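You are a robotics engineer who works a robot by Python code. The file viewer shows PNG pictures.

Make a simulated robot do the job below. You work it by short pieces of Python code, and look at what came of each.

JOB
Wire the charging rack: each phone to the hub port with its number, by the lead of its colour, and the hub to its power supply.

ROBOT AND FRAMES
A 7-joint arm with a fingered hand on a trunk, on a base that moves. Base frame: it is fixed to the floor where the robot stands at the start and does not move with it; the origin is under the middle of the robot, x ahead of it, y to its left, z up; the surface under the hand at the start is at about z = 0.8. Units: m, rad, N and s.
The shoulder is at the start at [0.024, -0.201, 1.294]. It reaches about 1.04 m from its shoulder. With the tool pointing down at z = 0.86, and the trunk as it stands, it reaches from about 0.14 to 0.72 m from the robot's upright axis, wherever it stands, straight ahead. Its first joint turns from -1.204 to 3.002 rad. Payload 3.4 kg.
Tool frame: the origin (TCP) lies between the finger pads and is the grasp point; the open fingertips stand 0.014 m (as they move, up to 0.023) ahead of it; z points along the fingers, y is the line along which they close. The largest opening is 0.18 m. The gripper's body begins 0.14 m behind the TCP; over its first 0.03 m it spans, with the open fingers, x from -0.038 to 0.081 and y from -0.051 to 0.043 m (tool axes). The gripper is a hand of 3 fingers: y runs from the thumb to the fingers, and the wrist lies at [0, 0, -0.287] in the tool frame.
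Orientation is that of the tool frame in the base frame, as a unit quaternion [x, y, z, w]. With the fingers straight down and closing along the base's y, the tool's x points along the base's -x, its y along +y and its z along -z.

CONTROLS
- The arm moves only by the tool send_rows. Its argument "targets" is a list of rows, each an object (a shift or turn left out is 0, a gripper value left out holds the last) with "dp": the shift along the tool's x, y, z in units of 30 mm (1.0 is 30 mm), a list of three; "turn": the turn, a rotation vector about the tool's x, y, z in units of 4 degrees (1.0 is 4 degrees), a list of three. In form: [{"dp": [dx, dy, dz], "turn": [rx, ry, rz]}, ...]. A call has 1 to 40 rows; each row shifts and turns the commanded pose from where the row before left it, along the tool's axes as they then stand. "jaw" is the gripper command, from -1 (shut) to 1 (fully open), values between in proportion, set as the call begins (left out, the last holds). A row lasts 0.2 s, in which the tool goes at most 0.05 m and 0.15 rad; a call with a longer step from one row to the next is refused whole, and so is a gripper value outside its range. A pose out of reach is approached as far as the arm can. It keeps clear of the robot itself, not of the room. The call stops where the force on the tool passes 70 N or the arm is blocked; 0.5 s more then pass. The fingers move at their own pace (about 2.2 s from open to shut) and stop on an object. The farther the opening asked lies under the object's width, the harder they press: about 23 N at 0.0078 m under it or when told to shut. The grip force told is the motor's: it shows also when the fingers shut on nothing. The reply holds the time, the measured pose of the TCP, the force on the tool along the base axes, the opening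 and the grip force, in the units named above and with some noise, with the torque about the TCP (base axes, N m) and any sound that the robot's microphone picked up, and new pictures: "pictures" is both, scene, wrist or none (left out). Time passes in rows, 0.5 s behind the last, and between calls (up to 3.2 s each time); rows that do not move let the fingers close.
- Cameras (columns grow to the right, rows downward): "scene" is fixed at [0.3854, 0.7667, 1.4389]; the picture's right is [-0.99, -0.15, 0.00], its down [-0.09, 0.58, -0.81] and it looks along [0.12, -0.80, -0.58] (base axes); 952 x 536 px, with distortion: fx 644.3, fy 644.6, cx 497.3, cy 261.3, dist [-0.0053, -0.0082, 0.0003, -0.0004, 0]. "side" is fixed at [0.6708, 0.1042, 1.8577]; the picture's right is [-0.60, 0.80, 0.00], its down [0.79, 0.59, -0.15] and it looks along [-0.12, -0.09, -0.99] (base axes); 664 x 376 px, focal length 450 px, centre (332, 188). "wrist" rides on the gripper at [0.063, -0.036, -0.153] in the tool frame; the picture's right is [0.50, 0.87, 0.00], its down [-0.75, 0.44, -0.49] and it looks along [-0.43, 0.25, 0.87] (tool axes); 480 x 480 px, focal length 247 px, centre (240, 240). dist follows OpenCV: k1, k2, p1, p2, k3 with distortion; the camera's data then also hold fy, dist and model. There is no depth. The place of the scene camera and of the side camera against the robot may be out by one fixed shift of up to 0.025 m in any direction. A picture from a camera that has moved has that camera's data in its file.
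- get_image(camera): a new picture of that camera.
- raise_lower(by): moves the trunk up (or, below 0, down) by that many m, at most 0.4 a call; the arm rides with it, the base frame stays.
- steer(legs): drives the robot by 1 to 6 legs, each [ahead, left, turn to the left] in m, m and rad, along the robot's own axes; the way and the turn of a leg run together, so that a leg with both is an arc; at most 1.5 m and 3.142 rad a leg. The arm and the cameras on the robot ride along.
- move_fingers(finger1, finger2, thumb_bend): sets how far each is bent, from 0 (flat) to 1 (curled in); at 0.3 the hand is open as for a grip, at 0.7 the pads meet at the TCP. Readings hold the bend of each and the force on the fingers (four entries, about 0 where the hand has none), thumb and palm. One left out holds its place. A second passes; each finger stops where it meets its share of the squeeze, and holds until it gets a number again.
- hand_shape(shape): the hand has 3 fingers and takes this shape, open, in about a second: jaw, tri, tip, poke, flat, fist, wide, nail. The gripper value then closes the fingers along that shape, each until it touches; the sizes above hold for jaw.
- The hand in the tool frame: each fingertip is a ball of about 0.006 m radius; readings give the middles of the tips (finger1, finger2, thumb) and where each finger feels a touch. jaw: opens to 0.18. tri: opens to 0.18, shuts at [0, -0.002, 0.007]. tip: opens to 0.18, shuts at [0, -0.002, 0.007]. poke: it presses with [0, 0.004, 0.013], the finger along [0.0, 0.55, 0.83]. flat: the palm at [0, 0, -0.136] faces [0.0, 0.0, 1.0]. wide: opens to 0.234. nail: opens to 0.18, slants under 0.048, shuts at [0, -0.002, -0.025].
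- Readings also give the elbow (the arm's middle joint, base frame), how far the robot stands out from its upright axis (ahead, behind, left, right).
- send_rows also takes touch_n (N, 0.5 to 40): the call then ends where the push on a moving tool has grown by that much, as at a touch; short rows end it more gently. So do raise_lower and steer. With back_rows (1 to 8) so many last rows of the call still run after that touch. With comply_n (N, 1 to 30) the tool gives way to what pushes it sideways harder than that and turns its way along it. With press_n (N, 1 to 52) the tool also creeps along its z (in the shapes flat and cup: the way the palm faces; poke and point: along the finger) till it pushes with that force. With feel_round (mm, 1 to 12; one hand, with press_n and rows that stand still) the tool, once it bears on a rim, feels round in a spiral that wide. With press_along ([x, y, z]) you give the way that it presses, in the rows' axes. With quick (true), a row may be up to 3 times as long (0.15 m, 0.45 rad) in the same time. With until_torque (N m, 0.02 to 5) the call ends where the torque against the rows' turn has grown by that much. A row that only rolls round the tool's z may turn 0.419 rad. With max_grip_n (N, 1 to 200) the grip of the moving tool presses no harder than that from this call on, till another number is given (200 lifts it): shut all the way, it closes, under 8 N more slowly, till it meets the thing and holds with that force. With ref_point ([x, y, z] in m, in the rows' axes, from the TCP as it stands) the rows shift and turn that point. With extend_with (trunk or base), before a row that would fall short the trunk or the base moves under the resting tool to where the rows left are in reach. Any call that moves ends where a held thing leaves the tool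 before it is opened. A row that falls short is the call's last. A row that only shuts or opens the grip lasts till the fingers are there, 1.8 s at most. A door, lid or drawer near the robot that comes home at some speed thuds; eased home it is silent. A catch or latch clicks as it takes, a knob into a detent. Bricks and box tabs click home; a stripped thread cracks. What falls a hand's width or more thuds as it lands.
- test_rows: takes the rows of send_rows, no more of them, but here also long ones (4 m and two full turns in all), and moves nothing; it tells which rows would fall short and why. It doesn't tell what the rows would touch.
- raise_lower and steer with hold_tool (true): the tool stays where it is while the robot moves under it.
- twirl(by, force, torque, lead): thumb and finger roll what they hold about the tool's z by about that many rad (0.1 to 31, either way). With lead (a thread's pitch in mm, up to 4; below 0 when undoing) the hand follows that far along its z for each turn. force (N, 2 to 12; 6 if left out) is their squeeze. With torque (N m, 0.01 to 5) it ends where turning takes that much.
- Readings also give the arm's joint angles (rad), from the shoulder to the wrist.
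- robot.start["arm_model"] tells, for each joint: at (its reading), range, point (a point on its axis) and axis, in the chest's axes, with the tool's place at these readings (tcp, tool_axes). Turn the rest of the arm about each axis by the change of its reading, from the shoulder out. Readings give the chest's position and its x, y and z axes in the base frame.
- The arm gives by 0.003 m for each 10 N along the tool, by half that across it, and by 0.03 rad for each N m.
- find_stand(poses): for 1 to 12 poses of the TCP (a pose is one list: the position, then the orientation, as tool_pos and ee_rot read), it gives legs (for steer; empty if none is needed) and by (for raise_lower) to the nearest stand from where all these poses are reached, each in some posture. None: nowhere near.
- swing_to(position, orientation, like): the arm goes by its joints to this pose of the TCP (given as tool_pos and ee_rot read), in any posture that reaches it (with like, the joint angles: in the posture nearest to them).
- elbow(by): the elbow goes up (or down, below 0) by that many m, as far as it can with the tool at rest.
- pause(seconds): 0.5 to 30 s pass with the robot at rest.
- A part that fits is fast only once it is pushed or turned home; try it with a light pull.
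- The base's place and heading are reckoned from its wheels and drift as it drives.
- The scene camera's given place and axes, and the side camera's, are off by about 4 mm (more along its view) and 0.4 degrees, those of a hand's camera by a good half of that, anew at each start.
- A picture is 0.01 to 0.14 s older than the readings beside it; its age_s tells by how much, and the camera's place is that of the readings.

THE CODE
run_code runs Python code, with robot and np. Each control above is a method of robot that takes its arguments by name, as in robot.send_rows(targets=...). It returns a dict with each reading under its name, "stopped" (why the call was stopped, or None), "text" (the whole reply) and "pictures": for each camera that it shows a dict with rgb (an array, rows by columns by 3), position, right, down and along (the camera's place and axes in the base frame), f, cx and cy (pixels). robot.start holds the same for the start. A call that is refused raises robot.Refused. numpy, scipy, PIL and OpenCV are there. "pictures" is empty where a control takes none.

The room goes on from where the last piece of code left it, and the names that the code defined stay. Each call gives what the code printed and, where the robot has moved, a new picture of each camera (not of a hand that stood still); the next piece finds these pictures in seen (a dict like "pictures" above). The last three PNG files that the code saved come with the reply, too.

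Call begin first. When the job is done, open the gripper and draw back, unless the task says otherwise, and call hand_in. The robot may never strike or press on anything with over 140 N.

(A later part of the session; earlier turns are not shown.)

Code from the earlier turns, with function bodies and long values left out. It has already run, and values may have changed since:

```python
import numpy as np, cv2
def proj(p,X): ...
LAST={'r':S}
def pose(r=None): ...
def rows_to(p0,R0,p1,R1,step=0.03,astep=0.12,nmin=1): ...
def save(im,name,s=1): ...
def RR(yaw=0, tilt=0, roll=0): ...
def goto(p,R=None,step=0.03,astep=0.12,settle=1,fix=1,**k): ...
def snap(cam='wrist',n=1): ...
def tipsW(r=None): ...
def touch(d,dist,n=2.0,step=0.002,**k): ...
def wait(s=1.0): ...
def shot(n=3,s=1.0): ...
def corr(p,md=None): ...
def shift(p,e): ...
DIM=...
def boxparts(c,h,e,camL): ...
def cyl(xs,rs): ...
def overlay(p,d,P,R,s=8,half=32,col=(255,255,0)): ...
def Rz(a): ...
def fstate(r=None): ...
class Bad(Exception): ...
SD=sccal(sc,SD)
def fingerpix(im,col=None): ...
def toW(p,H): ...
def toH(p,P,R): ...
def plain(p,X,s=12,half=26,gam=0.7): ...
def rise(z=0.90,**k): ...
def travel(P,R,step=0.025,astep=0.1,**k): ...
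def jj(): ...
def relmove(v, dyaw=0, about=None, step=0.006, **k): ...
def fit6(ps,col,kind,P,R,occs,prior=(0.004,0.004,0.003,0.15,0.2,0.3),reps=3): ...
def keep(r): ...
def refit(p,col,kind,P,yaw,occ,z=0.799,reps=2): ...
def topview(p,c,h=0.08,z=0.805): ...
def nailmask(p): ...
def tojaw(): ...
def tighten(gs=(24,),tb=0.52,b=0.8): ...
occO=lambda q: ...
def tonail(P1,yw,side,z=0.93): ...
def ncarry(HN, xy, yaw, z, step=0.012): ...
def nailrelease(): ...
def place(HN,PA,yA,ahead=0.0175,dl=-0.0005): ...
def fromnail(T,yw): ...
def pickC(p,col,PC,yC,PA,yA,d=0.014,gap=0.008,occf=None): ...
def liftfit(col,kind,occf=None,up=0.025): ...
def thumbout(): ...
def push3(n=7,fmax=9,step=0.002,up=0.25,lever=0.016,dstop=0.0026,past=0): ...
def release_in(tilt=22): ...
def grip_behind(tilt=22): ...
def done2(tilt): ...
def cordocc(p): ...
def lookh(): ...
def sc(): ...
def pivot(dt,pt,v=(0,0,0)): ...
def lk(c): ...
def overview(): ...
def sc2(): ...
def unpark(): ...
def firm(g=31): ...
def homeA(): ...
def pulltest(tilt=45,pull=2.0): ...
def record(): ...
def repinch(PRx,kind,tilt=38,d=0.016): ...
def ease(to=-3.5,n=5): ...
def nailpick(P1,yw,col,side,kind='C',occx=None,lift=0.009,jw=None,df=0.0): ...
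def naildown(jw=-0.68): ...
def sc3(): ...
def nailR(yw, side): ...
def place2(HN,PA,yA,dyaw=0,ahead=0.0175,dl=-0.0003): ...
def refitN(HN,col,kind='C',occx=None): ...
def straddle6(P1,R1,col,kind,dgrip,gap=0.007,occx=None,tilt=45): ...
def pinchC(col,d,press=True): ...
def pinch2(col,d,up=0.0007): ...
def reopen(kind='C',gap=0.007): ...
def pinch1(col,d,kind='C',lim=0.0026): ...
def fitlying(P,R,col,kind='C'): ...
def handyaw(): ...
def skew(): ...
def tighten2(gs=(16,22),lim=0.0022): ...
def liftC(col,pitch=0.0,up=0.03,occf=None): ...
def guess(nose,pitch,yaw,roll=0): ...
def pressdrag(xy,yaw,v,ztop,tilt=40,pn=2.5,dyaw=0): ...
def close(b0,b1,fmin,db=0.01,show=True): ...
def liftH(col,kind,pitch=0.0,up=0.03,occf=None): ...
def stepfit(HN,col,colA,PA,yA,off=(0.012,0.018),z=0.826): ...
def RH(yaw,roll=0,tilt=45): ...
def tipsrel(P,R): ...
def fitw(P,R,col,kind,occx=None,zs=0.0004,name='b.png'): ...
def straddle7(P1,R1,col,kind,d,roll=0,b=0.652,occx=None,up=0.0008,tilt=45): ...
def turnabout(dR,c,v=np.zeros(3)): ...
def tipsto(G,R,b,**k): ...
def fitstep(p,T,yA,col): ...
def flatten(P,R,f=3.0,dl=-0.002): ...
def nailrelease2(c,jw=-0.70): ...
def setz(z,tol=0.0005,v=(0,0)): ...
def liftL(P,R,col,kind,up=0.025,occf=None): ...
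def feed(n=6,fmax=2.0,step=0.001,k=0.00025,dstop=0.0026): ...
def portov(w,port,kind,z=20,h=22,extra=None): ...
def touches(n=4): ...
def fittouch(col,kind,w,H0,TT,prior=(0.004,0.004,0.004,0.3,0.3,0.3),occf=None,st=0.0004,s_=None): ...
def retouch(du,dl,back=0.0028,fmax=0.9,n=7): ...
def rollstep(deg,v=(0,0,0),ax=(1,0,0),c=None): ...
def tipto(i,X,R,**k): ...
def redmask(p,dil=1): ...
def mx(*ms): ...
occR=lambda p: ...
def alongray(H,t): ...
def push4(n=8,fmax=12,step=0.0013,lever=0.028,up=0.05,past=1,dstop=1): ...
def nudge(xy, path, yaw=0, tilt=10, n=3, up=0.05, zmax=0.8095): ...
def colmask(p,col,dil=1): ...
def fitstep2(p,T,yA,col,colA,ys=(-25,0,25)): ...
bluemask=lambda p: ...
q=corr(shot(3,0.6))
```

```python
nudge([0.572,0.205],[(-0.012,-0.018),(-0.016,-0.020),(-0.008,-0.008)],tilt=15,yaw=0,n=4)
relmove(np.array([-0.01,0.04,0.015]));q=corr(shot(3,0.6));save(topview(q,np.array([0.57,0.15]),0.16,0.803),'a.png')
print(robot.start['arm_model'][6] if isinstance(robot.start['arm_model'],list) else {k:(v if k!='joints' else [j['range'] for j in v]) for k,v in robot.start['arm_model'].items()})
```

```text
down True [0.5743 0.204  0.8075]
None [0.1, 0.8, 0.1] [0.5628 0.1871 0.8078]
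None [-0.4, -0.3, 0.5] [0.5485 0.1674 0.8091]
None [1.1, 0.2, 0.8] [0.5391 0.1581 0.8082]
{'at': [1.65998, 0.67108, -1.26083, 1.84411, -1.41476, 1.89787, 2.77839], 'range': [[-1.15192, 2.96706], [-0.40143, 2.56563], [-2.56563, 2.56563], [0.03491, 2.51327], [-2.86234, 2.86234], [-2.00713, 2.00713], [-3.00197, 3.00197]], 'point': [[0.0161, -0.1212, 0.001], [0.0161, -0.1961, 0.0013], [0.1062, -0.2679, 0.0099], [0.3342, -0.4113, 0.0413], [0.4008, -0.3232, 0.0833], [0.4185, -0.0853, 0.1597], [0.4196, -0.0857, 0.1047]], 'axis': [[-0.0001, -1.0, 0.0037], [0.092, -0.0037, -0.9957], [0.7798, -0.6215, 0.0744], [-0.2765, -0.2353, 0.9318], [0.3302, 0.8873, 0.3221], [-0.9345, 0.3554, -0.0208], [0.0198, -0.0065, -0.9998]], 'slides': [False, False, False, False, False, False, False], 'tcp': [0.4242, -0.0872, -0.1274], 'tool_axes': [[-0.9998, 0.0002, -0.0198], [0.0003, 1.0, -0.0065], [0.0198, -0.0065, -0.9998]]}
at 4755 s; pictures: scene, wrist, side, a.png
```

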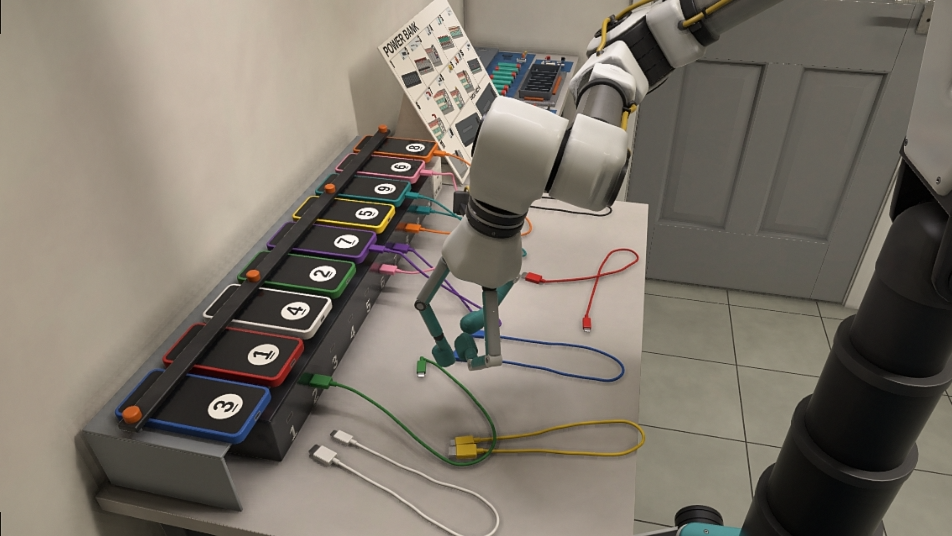

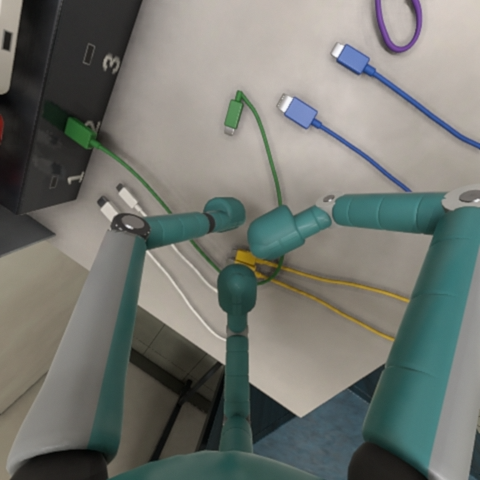

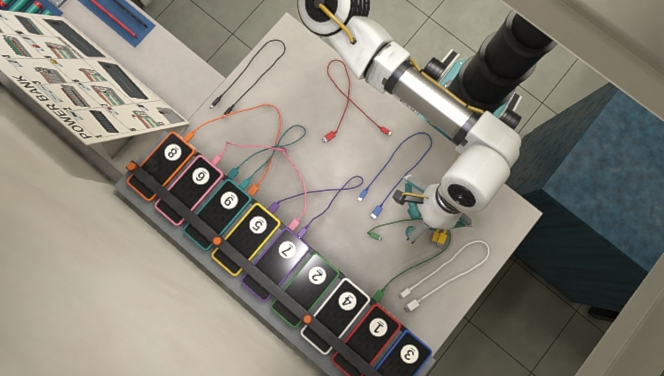

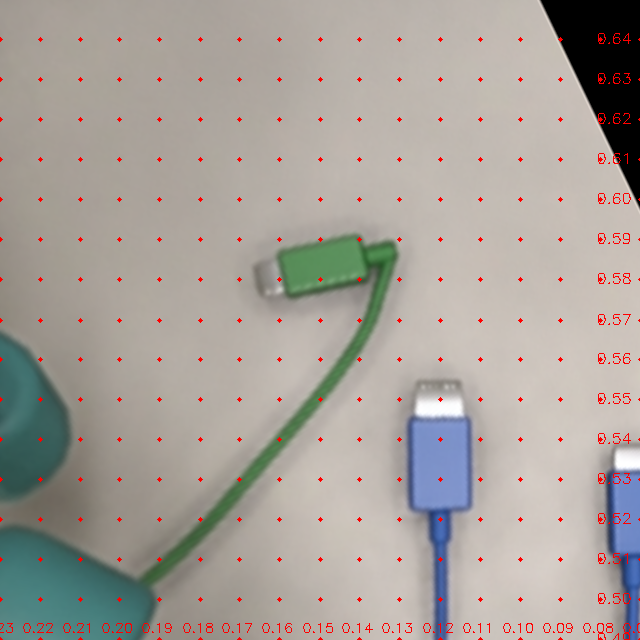

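```python
def nudge2(pts,yaw=0,tilt=15,n=4,up=0.05,zmax=0.8095,dz=0.0,c=None):
    R=RR(yaw,tilt,-90);G=np.r_[pts[0],0.8065];b=np.array([0,0,0.0073]);ims=[]
    if LAST['r'].get('shape')!='poke': keep(robot.hand_shape(shape='poke'));wait(0.6)
    travel(G+[0,0,0.045]-R.apply(b),R);travel(G+[0,0,0.010]-R.apply(b),R,step=0.008)
    for k in range(3):
        r=touch([0,0,-1],0.016 if k==0 else 0.004,n=1.5+0.3*k,step=0.0012)
        if tipsW()[2,2]<0.8078: break
    print('down',tipsW()[2].round(4))
    if tipsW()[2,2]>zmax: P,R=pose();goto(P+[0,0,0.03],R,fix=0,step=0.01);raise Bad('touched high')
    z0=min(tipsW()[2,2],0.8068)+dz;c=np.r_[np.mean(pts,0),0.803] if c is None else c
    for X in pts[1:]:
        v=np.r_[X,z0]-tipsW()[2];r=touch(v,np.linalg.norm(v),n=n,step=0.004);print(r['stopped'] and r['stopped'][:20],r['force'],tipsW()[2].round(4))
        ims.append(plain(shift(snap('scene',1),SD),c,4,45))
        if r['stopped'] and np.linalg.norm(r['force'])>3.5: break
    relmove(-v/np.linalg.norm(v)*0.003+[0,0,0.003]);P,R=pose();goto(P+[0,0,up],R,fix=0,step=0.01)
    save(np.hstack(ims[-5:]),'b.png')
nudge2([(0.565,0.157),(0.583,0.156),(0.598,0.153),(0.610,0.145),(0.615,0.132),(0.611,0.119)],tilt=18)
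relmove(np.array([-0.07,0.06,0.015]));q=corr(shot(3,0.6));save(topview(q,np.array([0.58,0.13]),0.16,0.803),'a.png')
```

```text
down [0.5638 0.1571 0.8075]
None [0.4, -0.2, 0.3] [0.5846 0.1539 0.8065]
None [0.5, 0.2, 0.1] [0.5956 0.154  0.8057]
None [-0.4, -0.3, 0.0] [0.6109 0.1454 0.8077]
None [0.0, 1.4, 2.0] [0.6147 0.1322 0.807 ]
None [0.3, -1.0, 2.3] [0.613  0.1201 0.8068]
at 4775 s; pictures: scene, wrist, side, b.png, a.png
```

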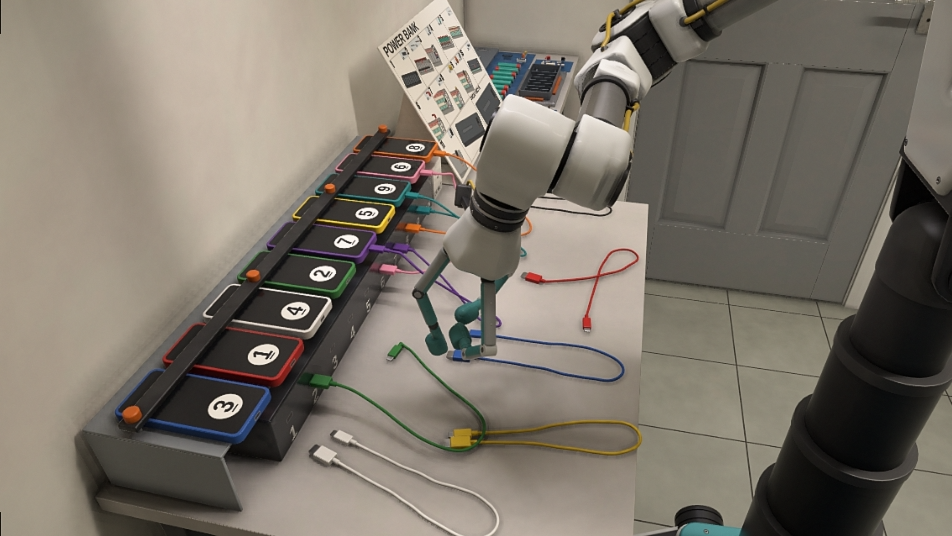

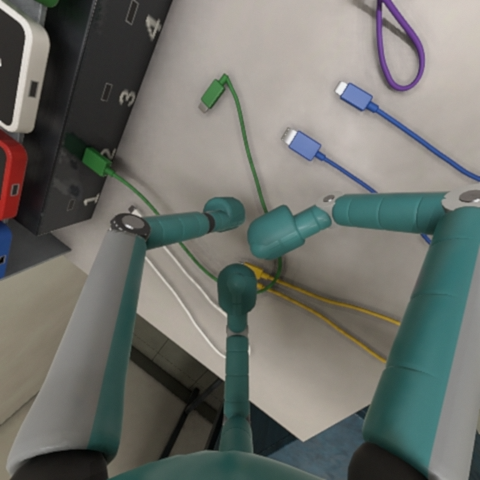

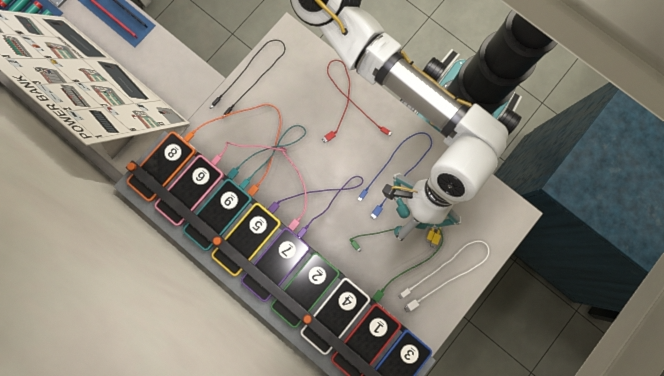

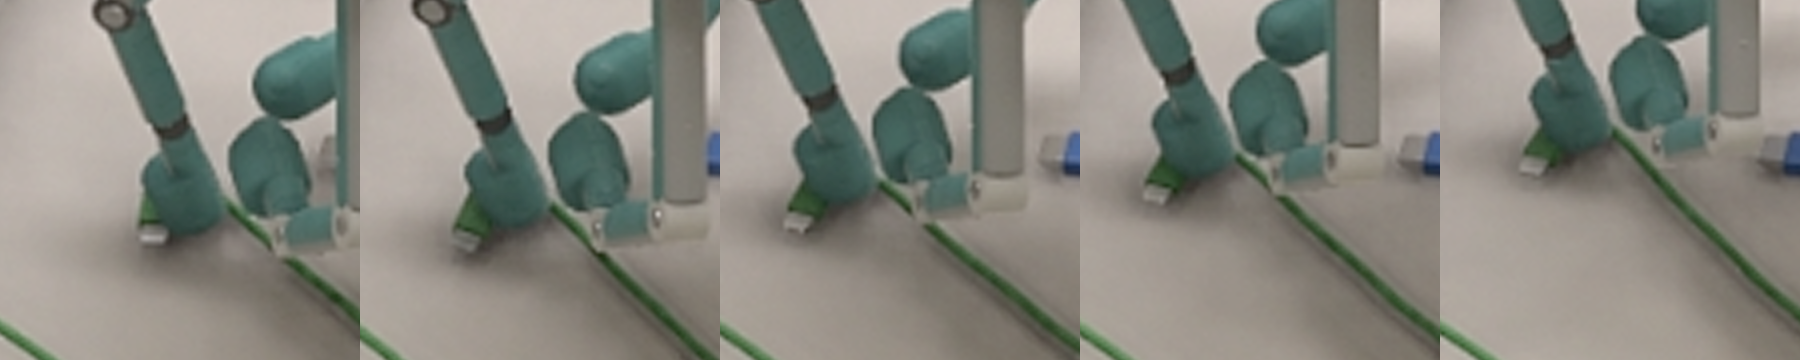

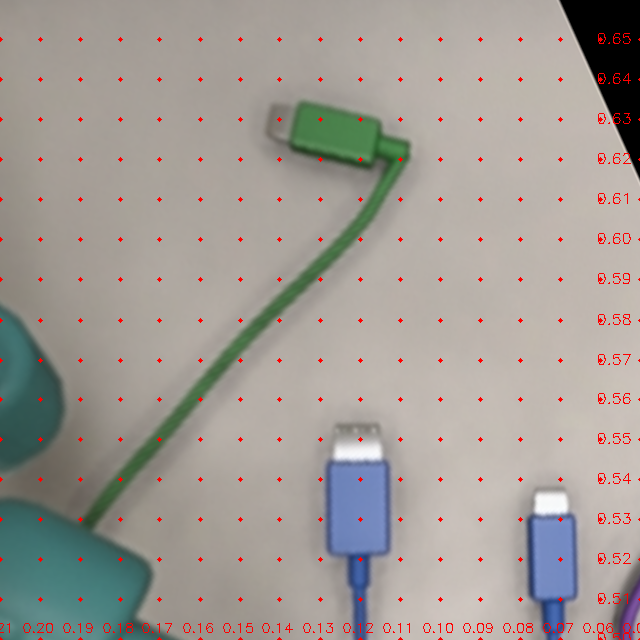

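```python
z_=np.zeros((480,480),np.uint8)
PC,yC=refit(q,'green','C',np.array([0.628,0.136,0.8]),np.radians(80),z_,reps=4)
PA,yA=refit(q,'blue','A',np.array([0.545,0.1205,0.8]),np.radians(0),z_,reps=3)
rise(0.93);tojaw()
tonail(PC+[-0.02,0,0],yC,4,z=0.95)
s_=shift(snap('scene',2),SD)
```

```text
refit green C [0.6291 0.1362] 74.7 rms 7.6
refit blue A [0.5447 0.1205] 0.5 rms 3.6
q [1.0, 0.35, -1.19, 1.69, 1.04, -1.78, -0.64] elbow [0.37, -0.15, 1.18]
at 4790 s; pictures: scene, wrist, side
```

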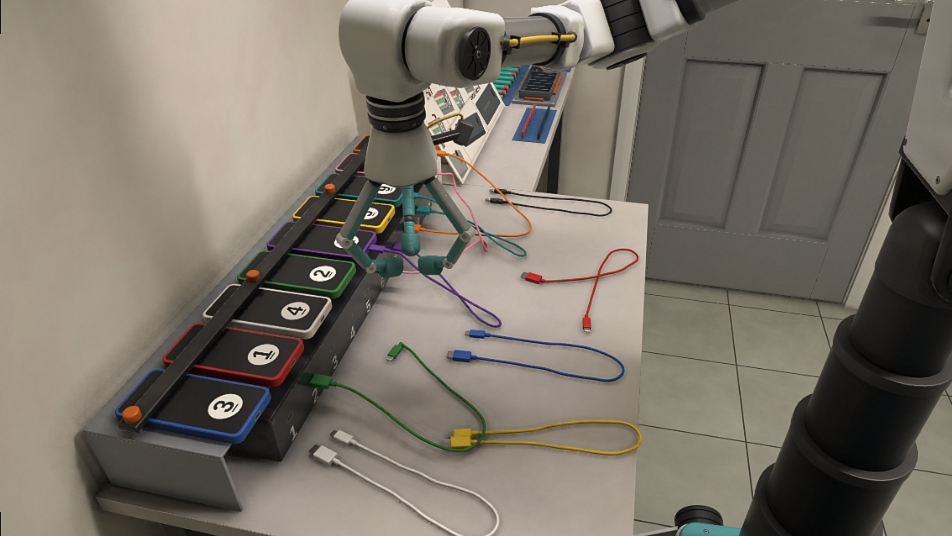

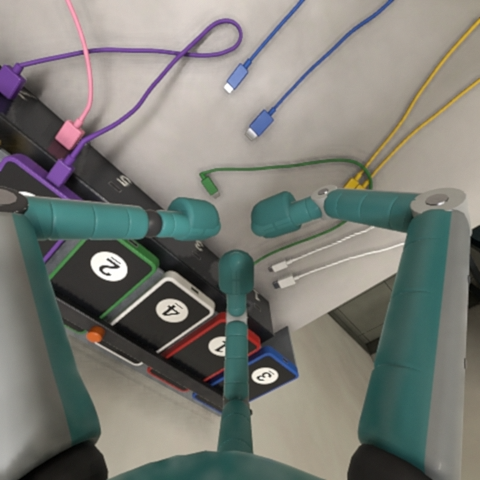

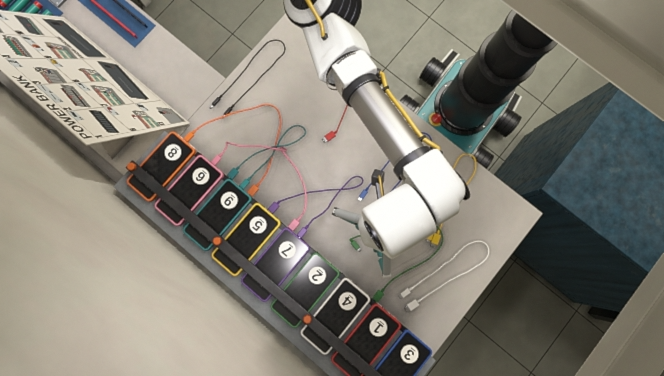

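```python
R,b=nailR(yC,4);travel(np.r_[PC[:2]+[-0.03,0.015],0.84],R,step=0.01)
q=corr(shot(3,0.6));s_=shift(snap('scene',4),SD)
P_,R_=fit6([q,s_],'green','C',PC,Rz(yC),[nailmask(q),fingerpix(s_['rgb'])],prior=(0.004,0.004,0.002,0.4,0.3,0.3))
save(np.hstack([overlay(q,DIM['C'],P_,R_,10,32),plain(q,P_-R_.apply([0.008,0,0]),10,32),overlay(s_,DIM['C'],P_,R_,16,20)]),'a.png')
```

```text
pose [0.6298 0.1273 0.7984] yaw,pitch(down),roll [60.4  5.1  0.5] rms 7.6
at 4794 s; pictures: scene, wrist, side, a.png
```

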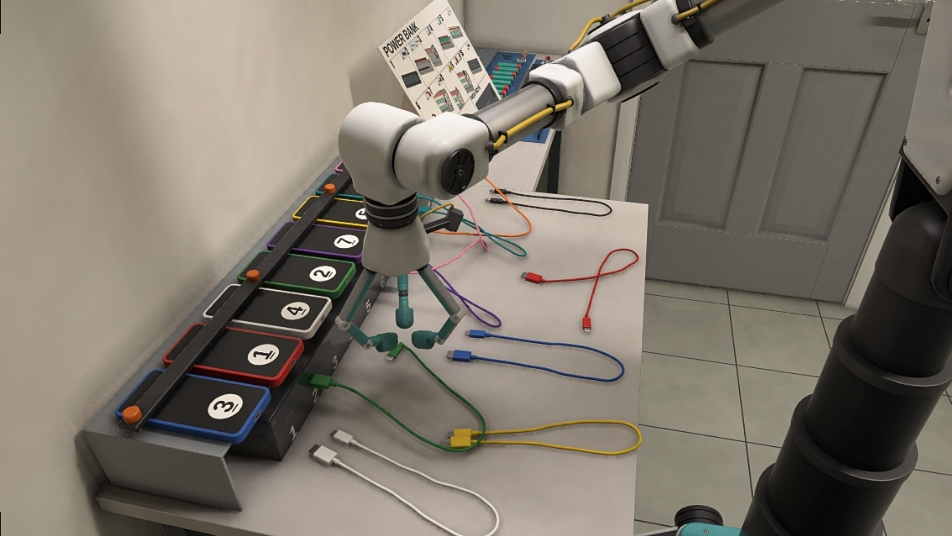

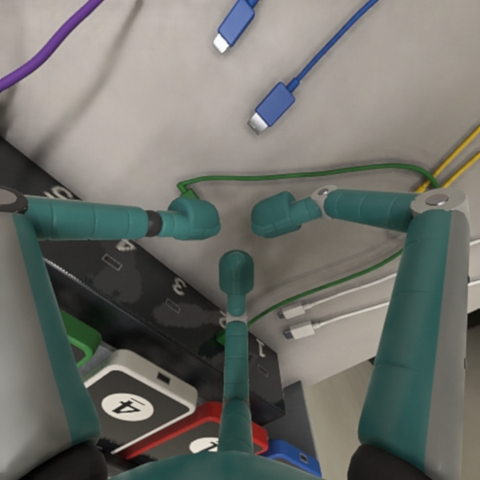

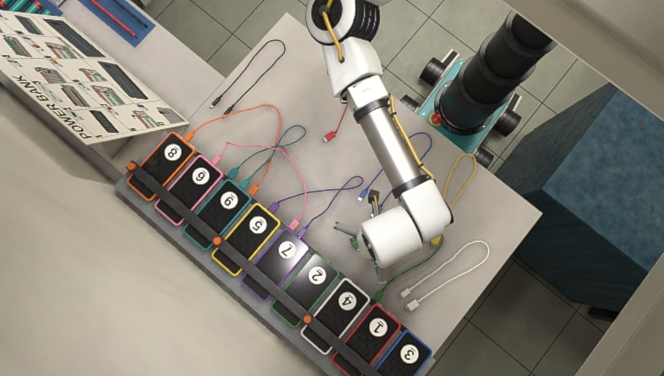

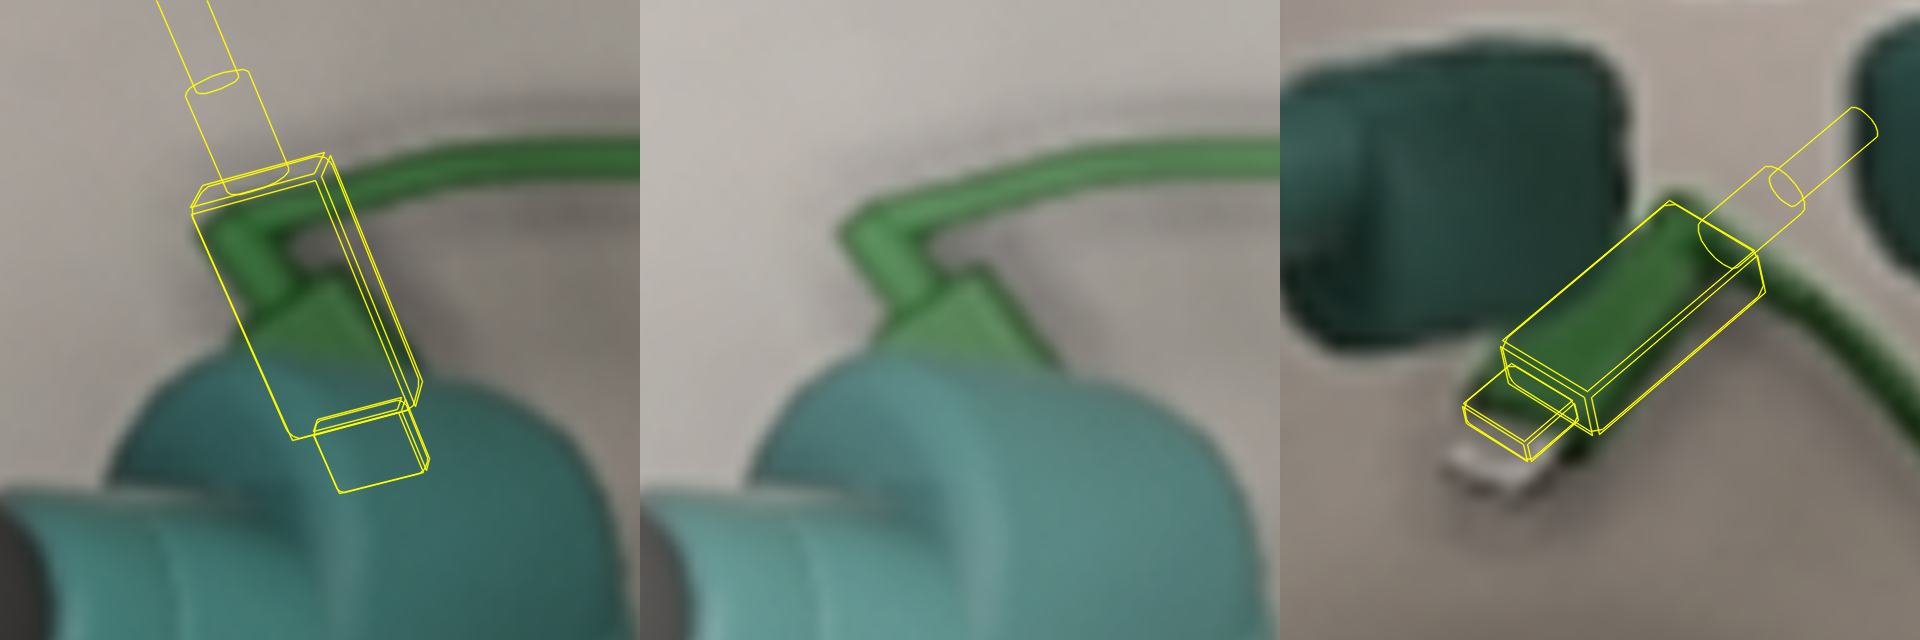

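```python
def linemask(p,pts,r):
    m=np.zeros(p['rgb'].shape[:2],np.uint8);pts=np.array(pts,float)
    for a,b in zip(pts[:-1],pts[1:]):
        for t in np.linspace(0,1,12):
            X=a+(b-a)*t;u=proj(p,X);rad=r*p['f']/((X-p['position'])@p['along']);cv2.circle(m,tuple(np.round(u).astype(int)),int(round(rad)),1,-1)
    return m
J=np.array([0.6225,0.108,0.8025])
occK=lambda p:mx(linemask(p,[J,J+[-0.004,-0.02,0]],0.006),linemask(p,[J+[-0.002,0,0],[0.604,0.119,0.802],[0.575,0.148,0.802]],0.004))
PC=np.array([0.6285,0.136,0.80175]);yC=np.radians(79)
HN=nailpick(PC+Rz(yC).apply([0.001,0,0]),yC,'green',4,occx=occK)
```

```text
refit green C [0.6291 0.1367] 77.0 rms 2.9
recheck [-1.3  1.   0. ]
down True [0.8064 0.8065 0.8061]
tips [[15.5, 7.4, -24.8], [-14.3, 8.3, -24.8], [0.0, -16.5, -24.6]] f 0.1 0.0 4.5 g 0.1 w 0.0218 F [-0.29, -0.75, 3.41] z 0.783
tips [[13.1, 6.9, -25.5], [-11.3, 5.4, -25.6], [-0.6, -12.1, -24.9]] f 5.9 3.9 5.4 g 5.3 w 0.015 F [-0.15, -1.1, 5.46] z 0.7817
tips [[13.1, 6.9, -25.5], [-11.7, 6.5, -24.8], [-0.6, -12.6, -25.1]] f 3.8 2.7 1.4 g 3.6 w 0.0146 F [-0.32, 0.01, -0.41] z 0.7879
[[0.0094, 0.004, -0.024], [-0.0062, 0.0055, -0.0237], [0.0037, -0.0102, -0.024]]
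pose [0.6231 0.1341 0.8095] yaw,pitch(down),roll [91.5 -1.1 -1.4] rms 6.3
at 4807 s; pictures: scene, wrist, side, a.png
```

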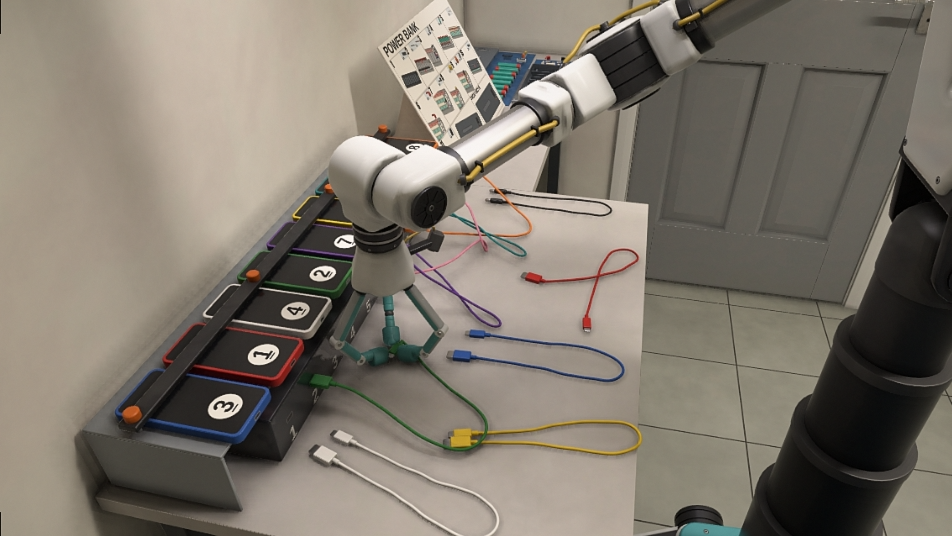

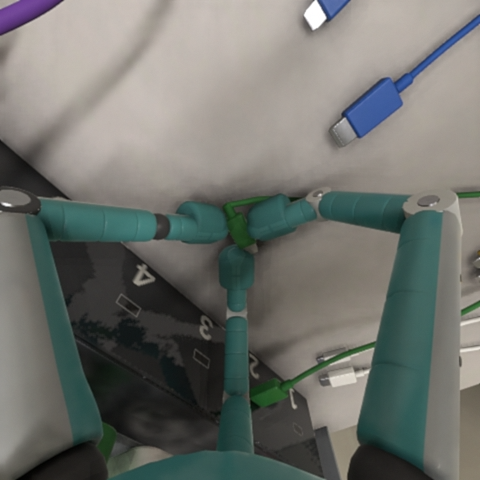

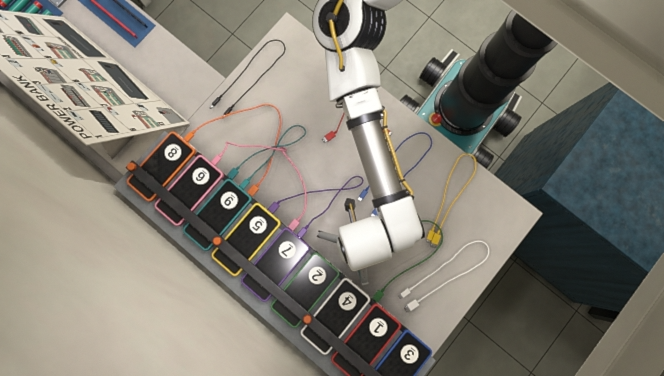

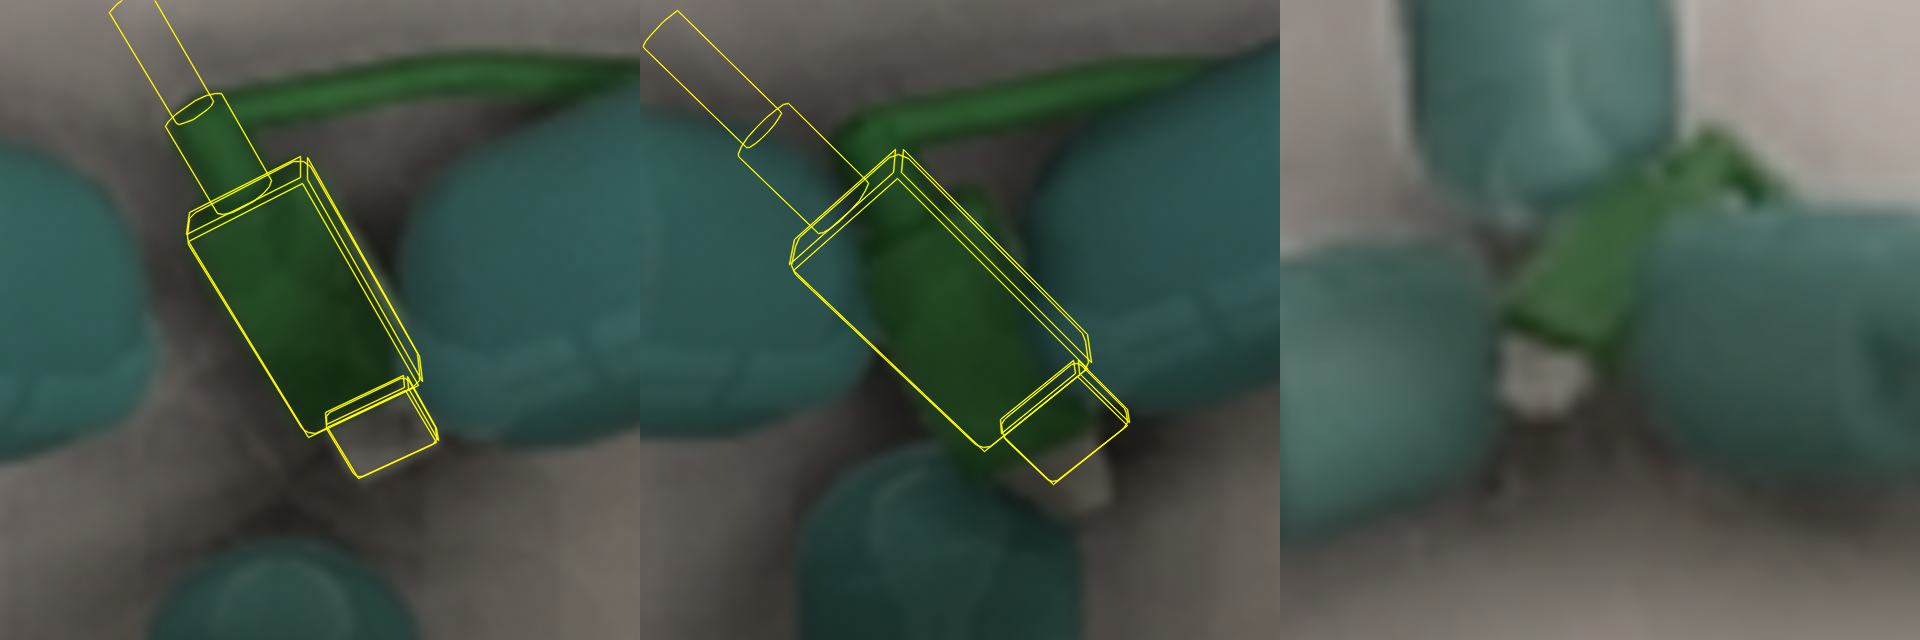

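```python
def parts(d,camL):
    L=d['L']
    rel=[cyl([-L,-L-d['Lr']],[d['rr']]*2),cyl([-L-d['Lr'],-L-d['Lr']-d.get('Lc',0.01)],[0.00175]*2)][::-1]
    if d.get('round'):
        r=d['W']/2;e=d['e'];body=[cyl([0,-e,-L+e,-L],[r-e*.7,r,r,r-e*.7])];sh=[cyl([0,d['Ls']-0.001,d['Ls']],[d['ws']/2,d['ws']/2,d['ws']/2-0.0007])]
    else:
        body=boxparts([-L/2,0,0],[L/2,d['W']/2,d['H']/2],d['e'],camL);sh=boxparts([d['Ls']/2,0,0],[d['Ls']/2,d['ws']/2,d['hs']/2],0.0006,camL)
    if camL[0]>0: return rel+body+sh
    if camL[0]<-L: return sh+body+rel
    return sh+rel+body
DIM['C']['Lc']=0.0005
def refitN2(P0,R0,col,kind='C',occx=None,prior=(0.003,0.003,0.0005,0.05,0.05,0.2)):
    p=corr(shot(3,0.5));occ=fingerpix(p['rgb'])
    if occx: occ=mx(occ,occx(p))
    P3,R3=fit6([p],col,kind,P0,R0,[occ],prior=prior);save(np.hstack([overlay(p,DIM[kind],P3,R3,10,32),plain(p,P3-R3.apply([0.008,0,0]),10,32)]),'b.png');return toH(p,P3,R3),p
HN,q=refitN2(np.array([0.6285,0.137,0.8085]),Rz(np.radians(76)),'green')
ncarry(HN,[0.60,0.14],76,0.83,step=0.006)
ncarry(HN,[0.565,0.15],40,0.87,step=0.006)
ncarry(HN,[0.57,0.13],-10,0.90,step=0.006);jj()
s_=shift(snap('scene',3),SD);q=corr(shot(2,0.5));save(np.hstack([plain(s_,np.array([0.55,0.17,0.86]),4,80,0.8),plain(q,toW(q,HN)[0],8,40)]),'a.png')
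```

```text
pose [0.6271 0.1374 0.8084] yaw,pitch(down),roll [72.2  0.4 -0.1] rms 5.0
tips [[11.8, 7.2, -24.7], [-11.7, 6.5, -24.8], [-0.6, -12.6, -25.1]] f 4.1 2.8 1.6 g 3.6 w 0.0147 F [0.5, -0.2, 0.0] z 0.8115
tips [[11.8, 7.2, -24.7], [-11.3, 7.3, -25.4], [-0.2, -11.8, -25.9]] f 3.0 2.0 1.2 g 3.5 w 0.0149 F [0.6, 0.1, -0.8] z 0.8469
tips [[11.8, 7.2, -24.7], [-10.9, 7.0, -25.0], [-0.2, -11.8, -25.9]] f 3.8 2.6 1.6 g 3.9 w 0.0152 F [0.4, 0.4, -0.5] z 0.8777
q [0.69, 0.28, -0.97, 1.69, 0.72, -1.84, 0.56] elbow [0.3, -0.12, 1.09]
at 4818 s; pictures: scene, wrist, side, b.png, a.png
```

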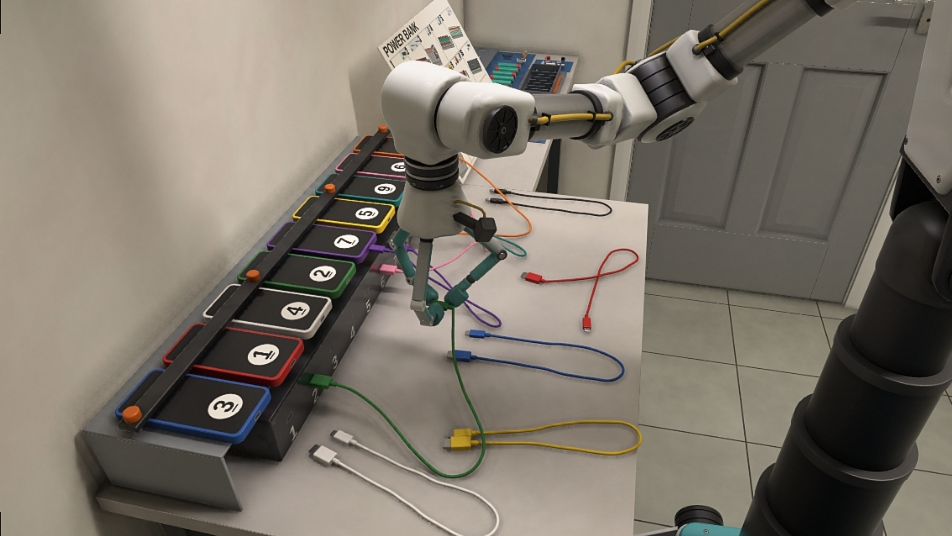

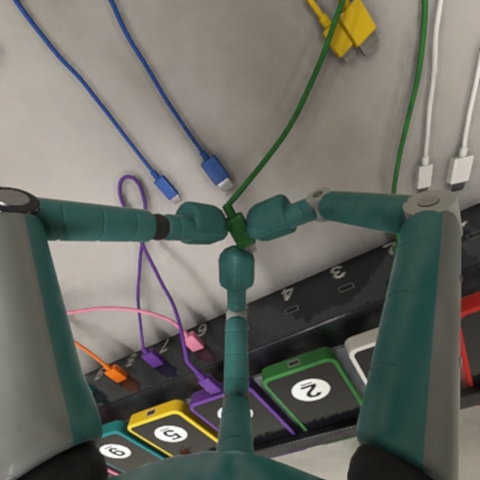

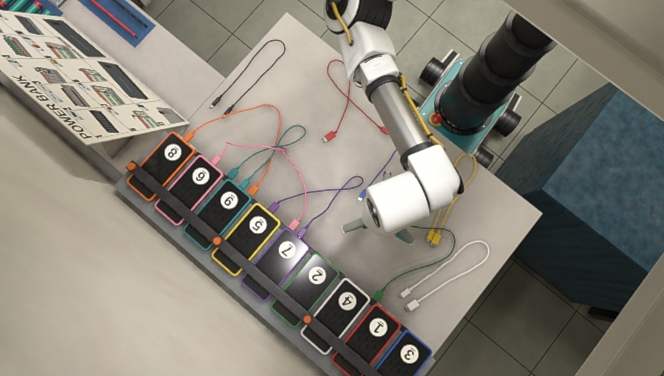

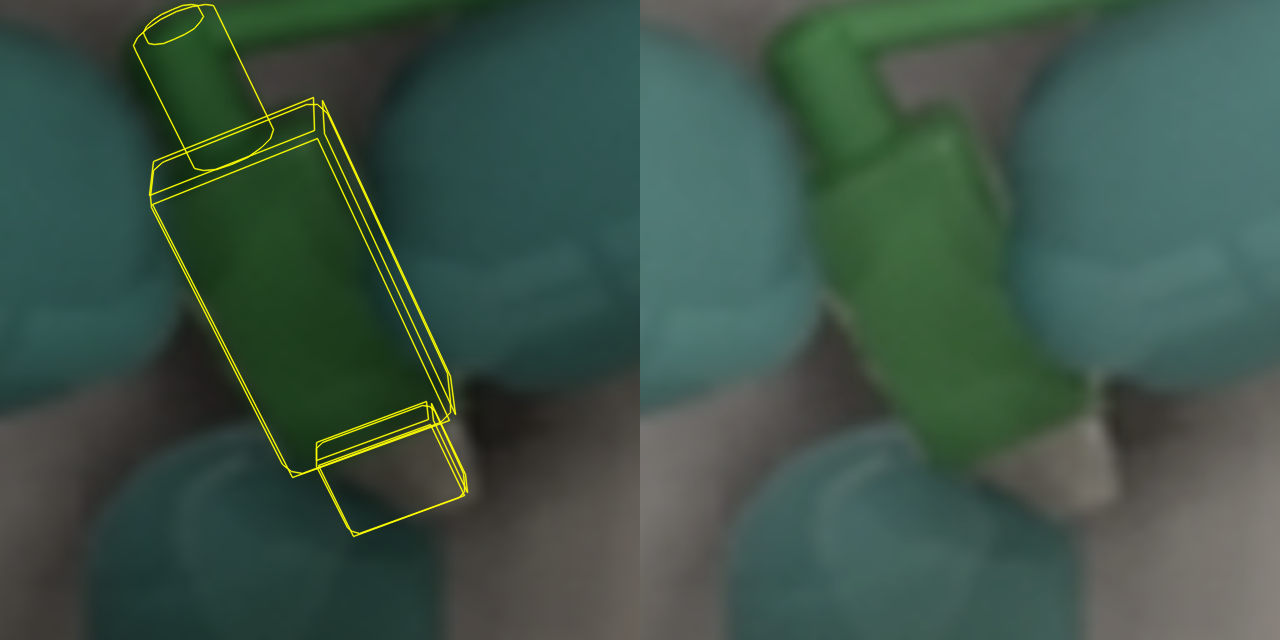

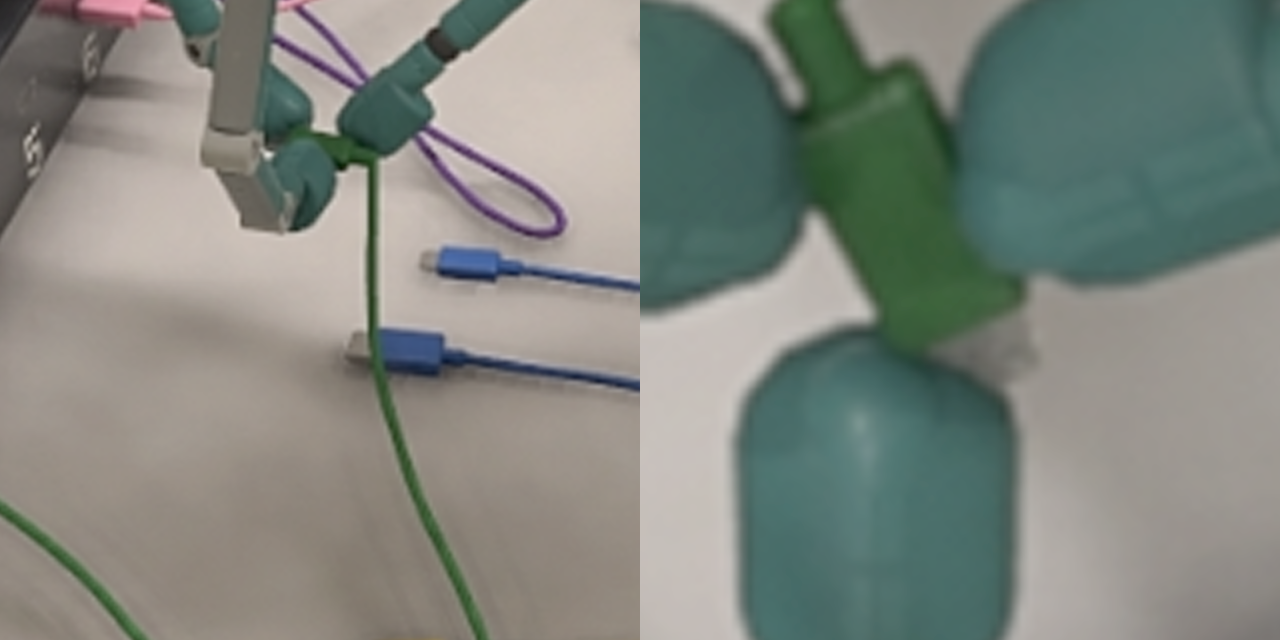

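```python
P,R=pose()
for yw in (-55,-70,-80):
    try: 
        rows=rows_to(P,R,np.array([0.53,0.14,0.90]),RR(-20,30,-90),0.04,0.14)+rows_to(np.array([0.53,0.14,0.90]),RR(-20,30,-90),np.array([0.53,0.135,0.82]),RR(yw,36,-90),0.04,0.14)
        print(yw,len(rows),robot.test_rows(targets=rows)['text'][:300])
    except Exception as e: print(yw,e)
```

```text
-55 22 every row is in reach
fingertips at the last pose, as now bent (base frame): [[0.507, 0.145, 0.837], [0.526, 0.159, 0.837], [0.526, 0.14, 0.849]]
-70 24 every row is in reach
fingertips at the last pose, as now bent (base frame): [[0.51, 0.15, 0.837], [0.532, 0.159, 0.837], [0.527, 0.141, 0.849]]
-80 25 every row is in reach
fingertips at the last pose, as now bent (base frame): [[0.513, 0.153, 0.837], [0.536, 0.158, 0.837], [0.528, 0.141, 0.849]]
at 4818 s; pictures: scene, wrist, side
```

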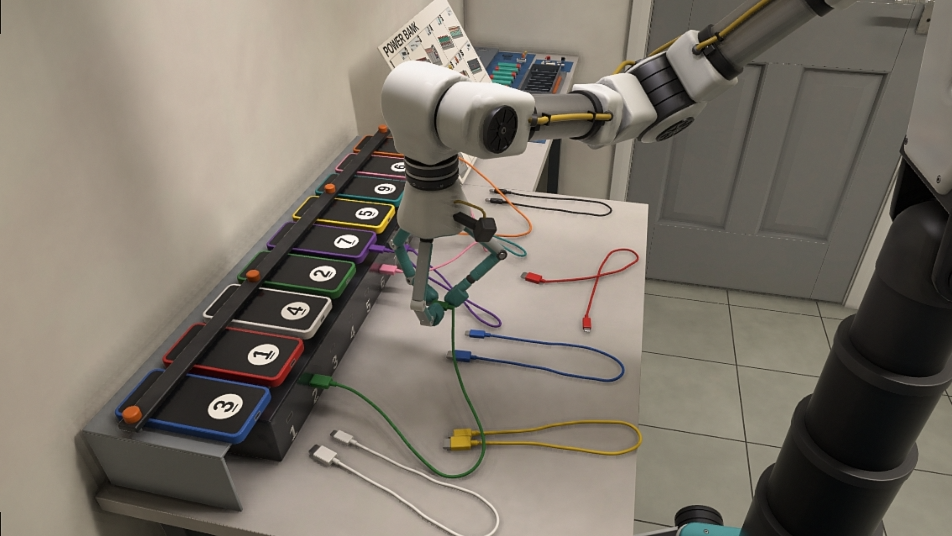

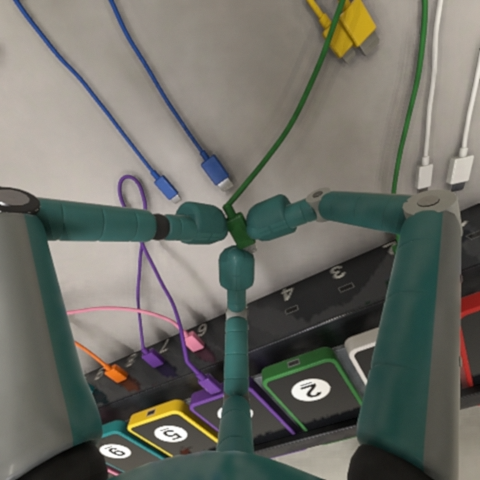

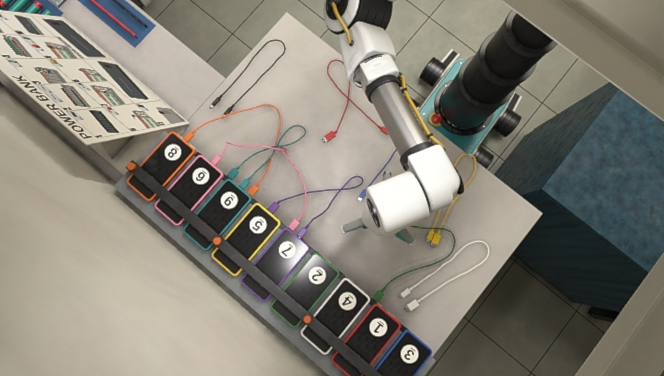

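```python
import time,inspect
p=corr(shot(2,0.5));s_=shift(snap('scene',3),SD);fstate()
P0,R0=toW(p,HN);print(P0.round(4),np.degrees(R0.as_euler('ZYX')).round(1));P,R=pose();print(P.round(4),np.degrees(R.as_euler('ZYX')).round(1));print(tipsW().round(4));print(jj())
save(np.hstack([p['rgb'],overlay(p,DIM['C'],P0,R0,8,30)]),'a.png')
save(s_['rgb'],'b.png')
```

```text
tips [[11.8, 7.2, -24.7], [-10.9, 7.0, -25.0], [-0.2, -11.8, -25.9]] f 3.9 2.6 1.6 g 3.2 w 0.0152 F [-0.02, 0.02, -0.14] z 0.8777
[0.5677 0.1299 0.8998] [-10.2   0.5  -0. ]
[0.5592 0.1262 0.8777] [116.6  -0.1 179.9]
[[0.5603 0.1399 0.9024]
 [0.5703 0.1195 0.9027]
 [0.5487 0.1207 0.9036]]
q [0.69, 0.28, -0.97, 1.69, 0.72, -1.84, 0.56] elbow [0.3, -0.12, 1.09]
None
at 4819 s; pictures: scene, wrist, side, a.png, b.png
```

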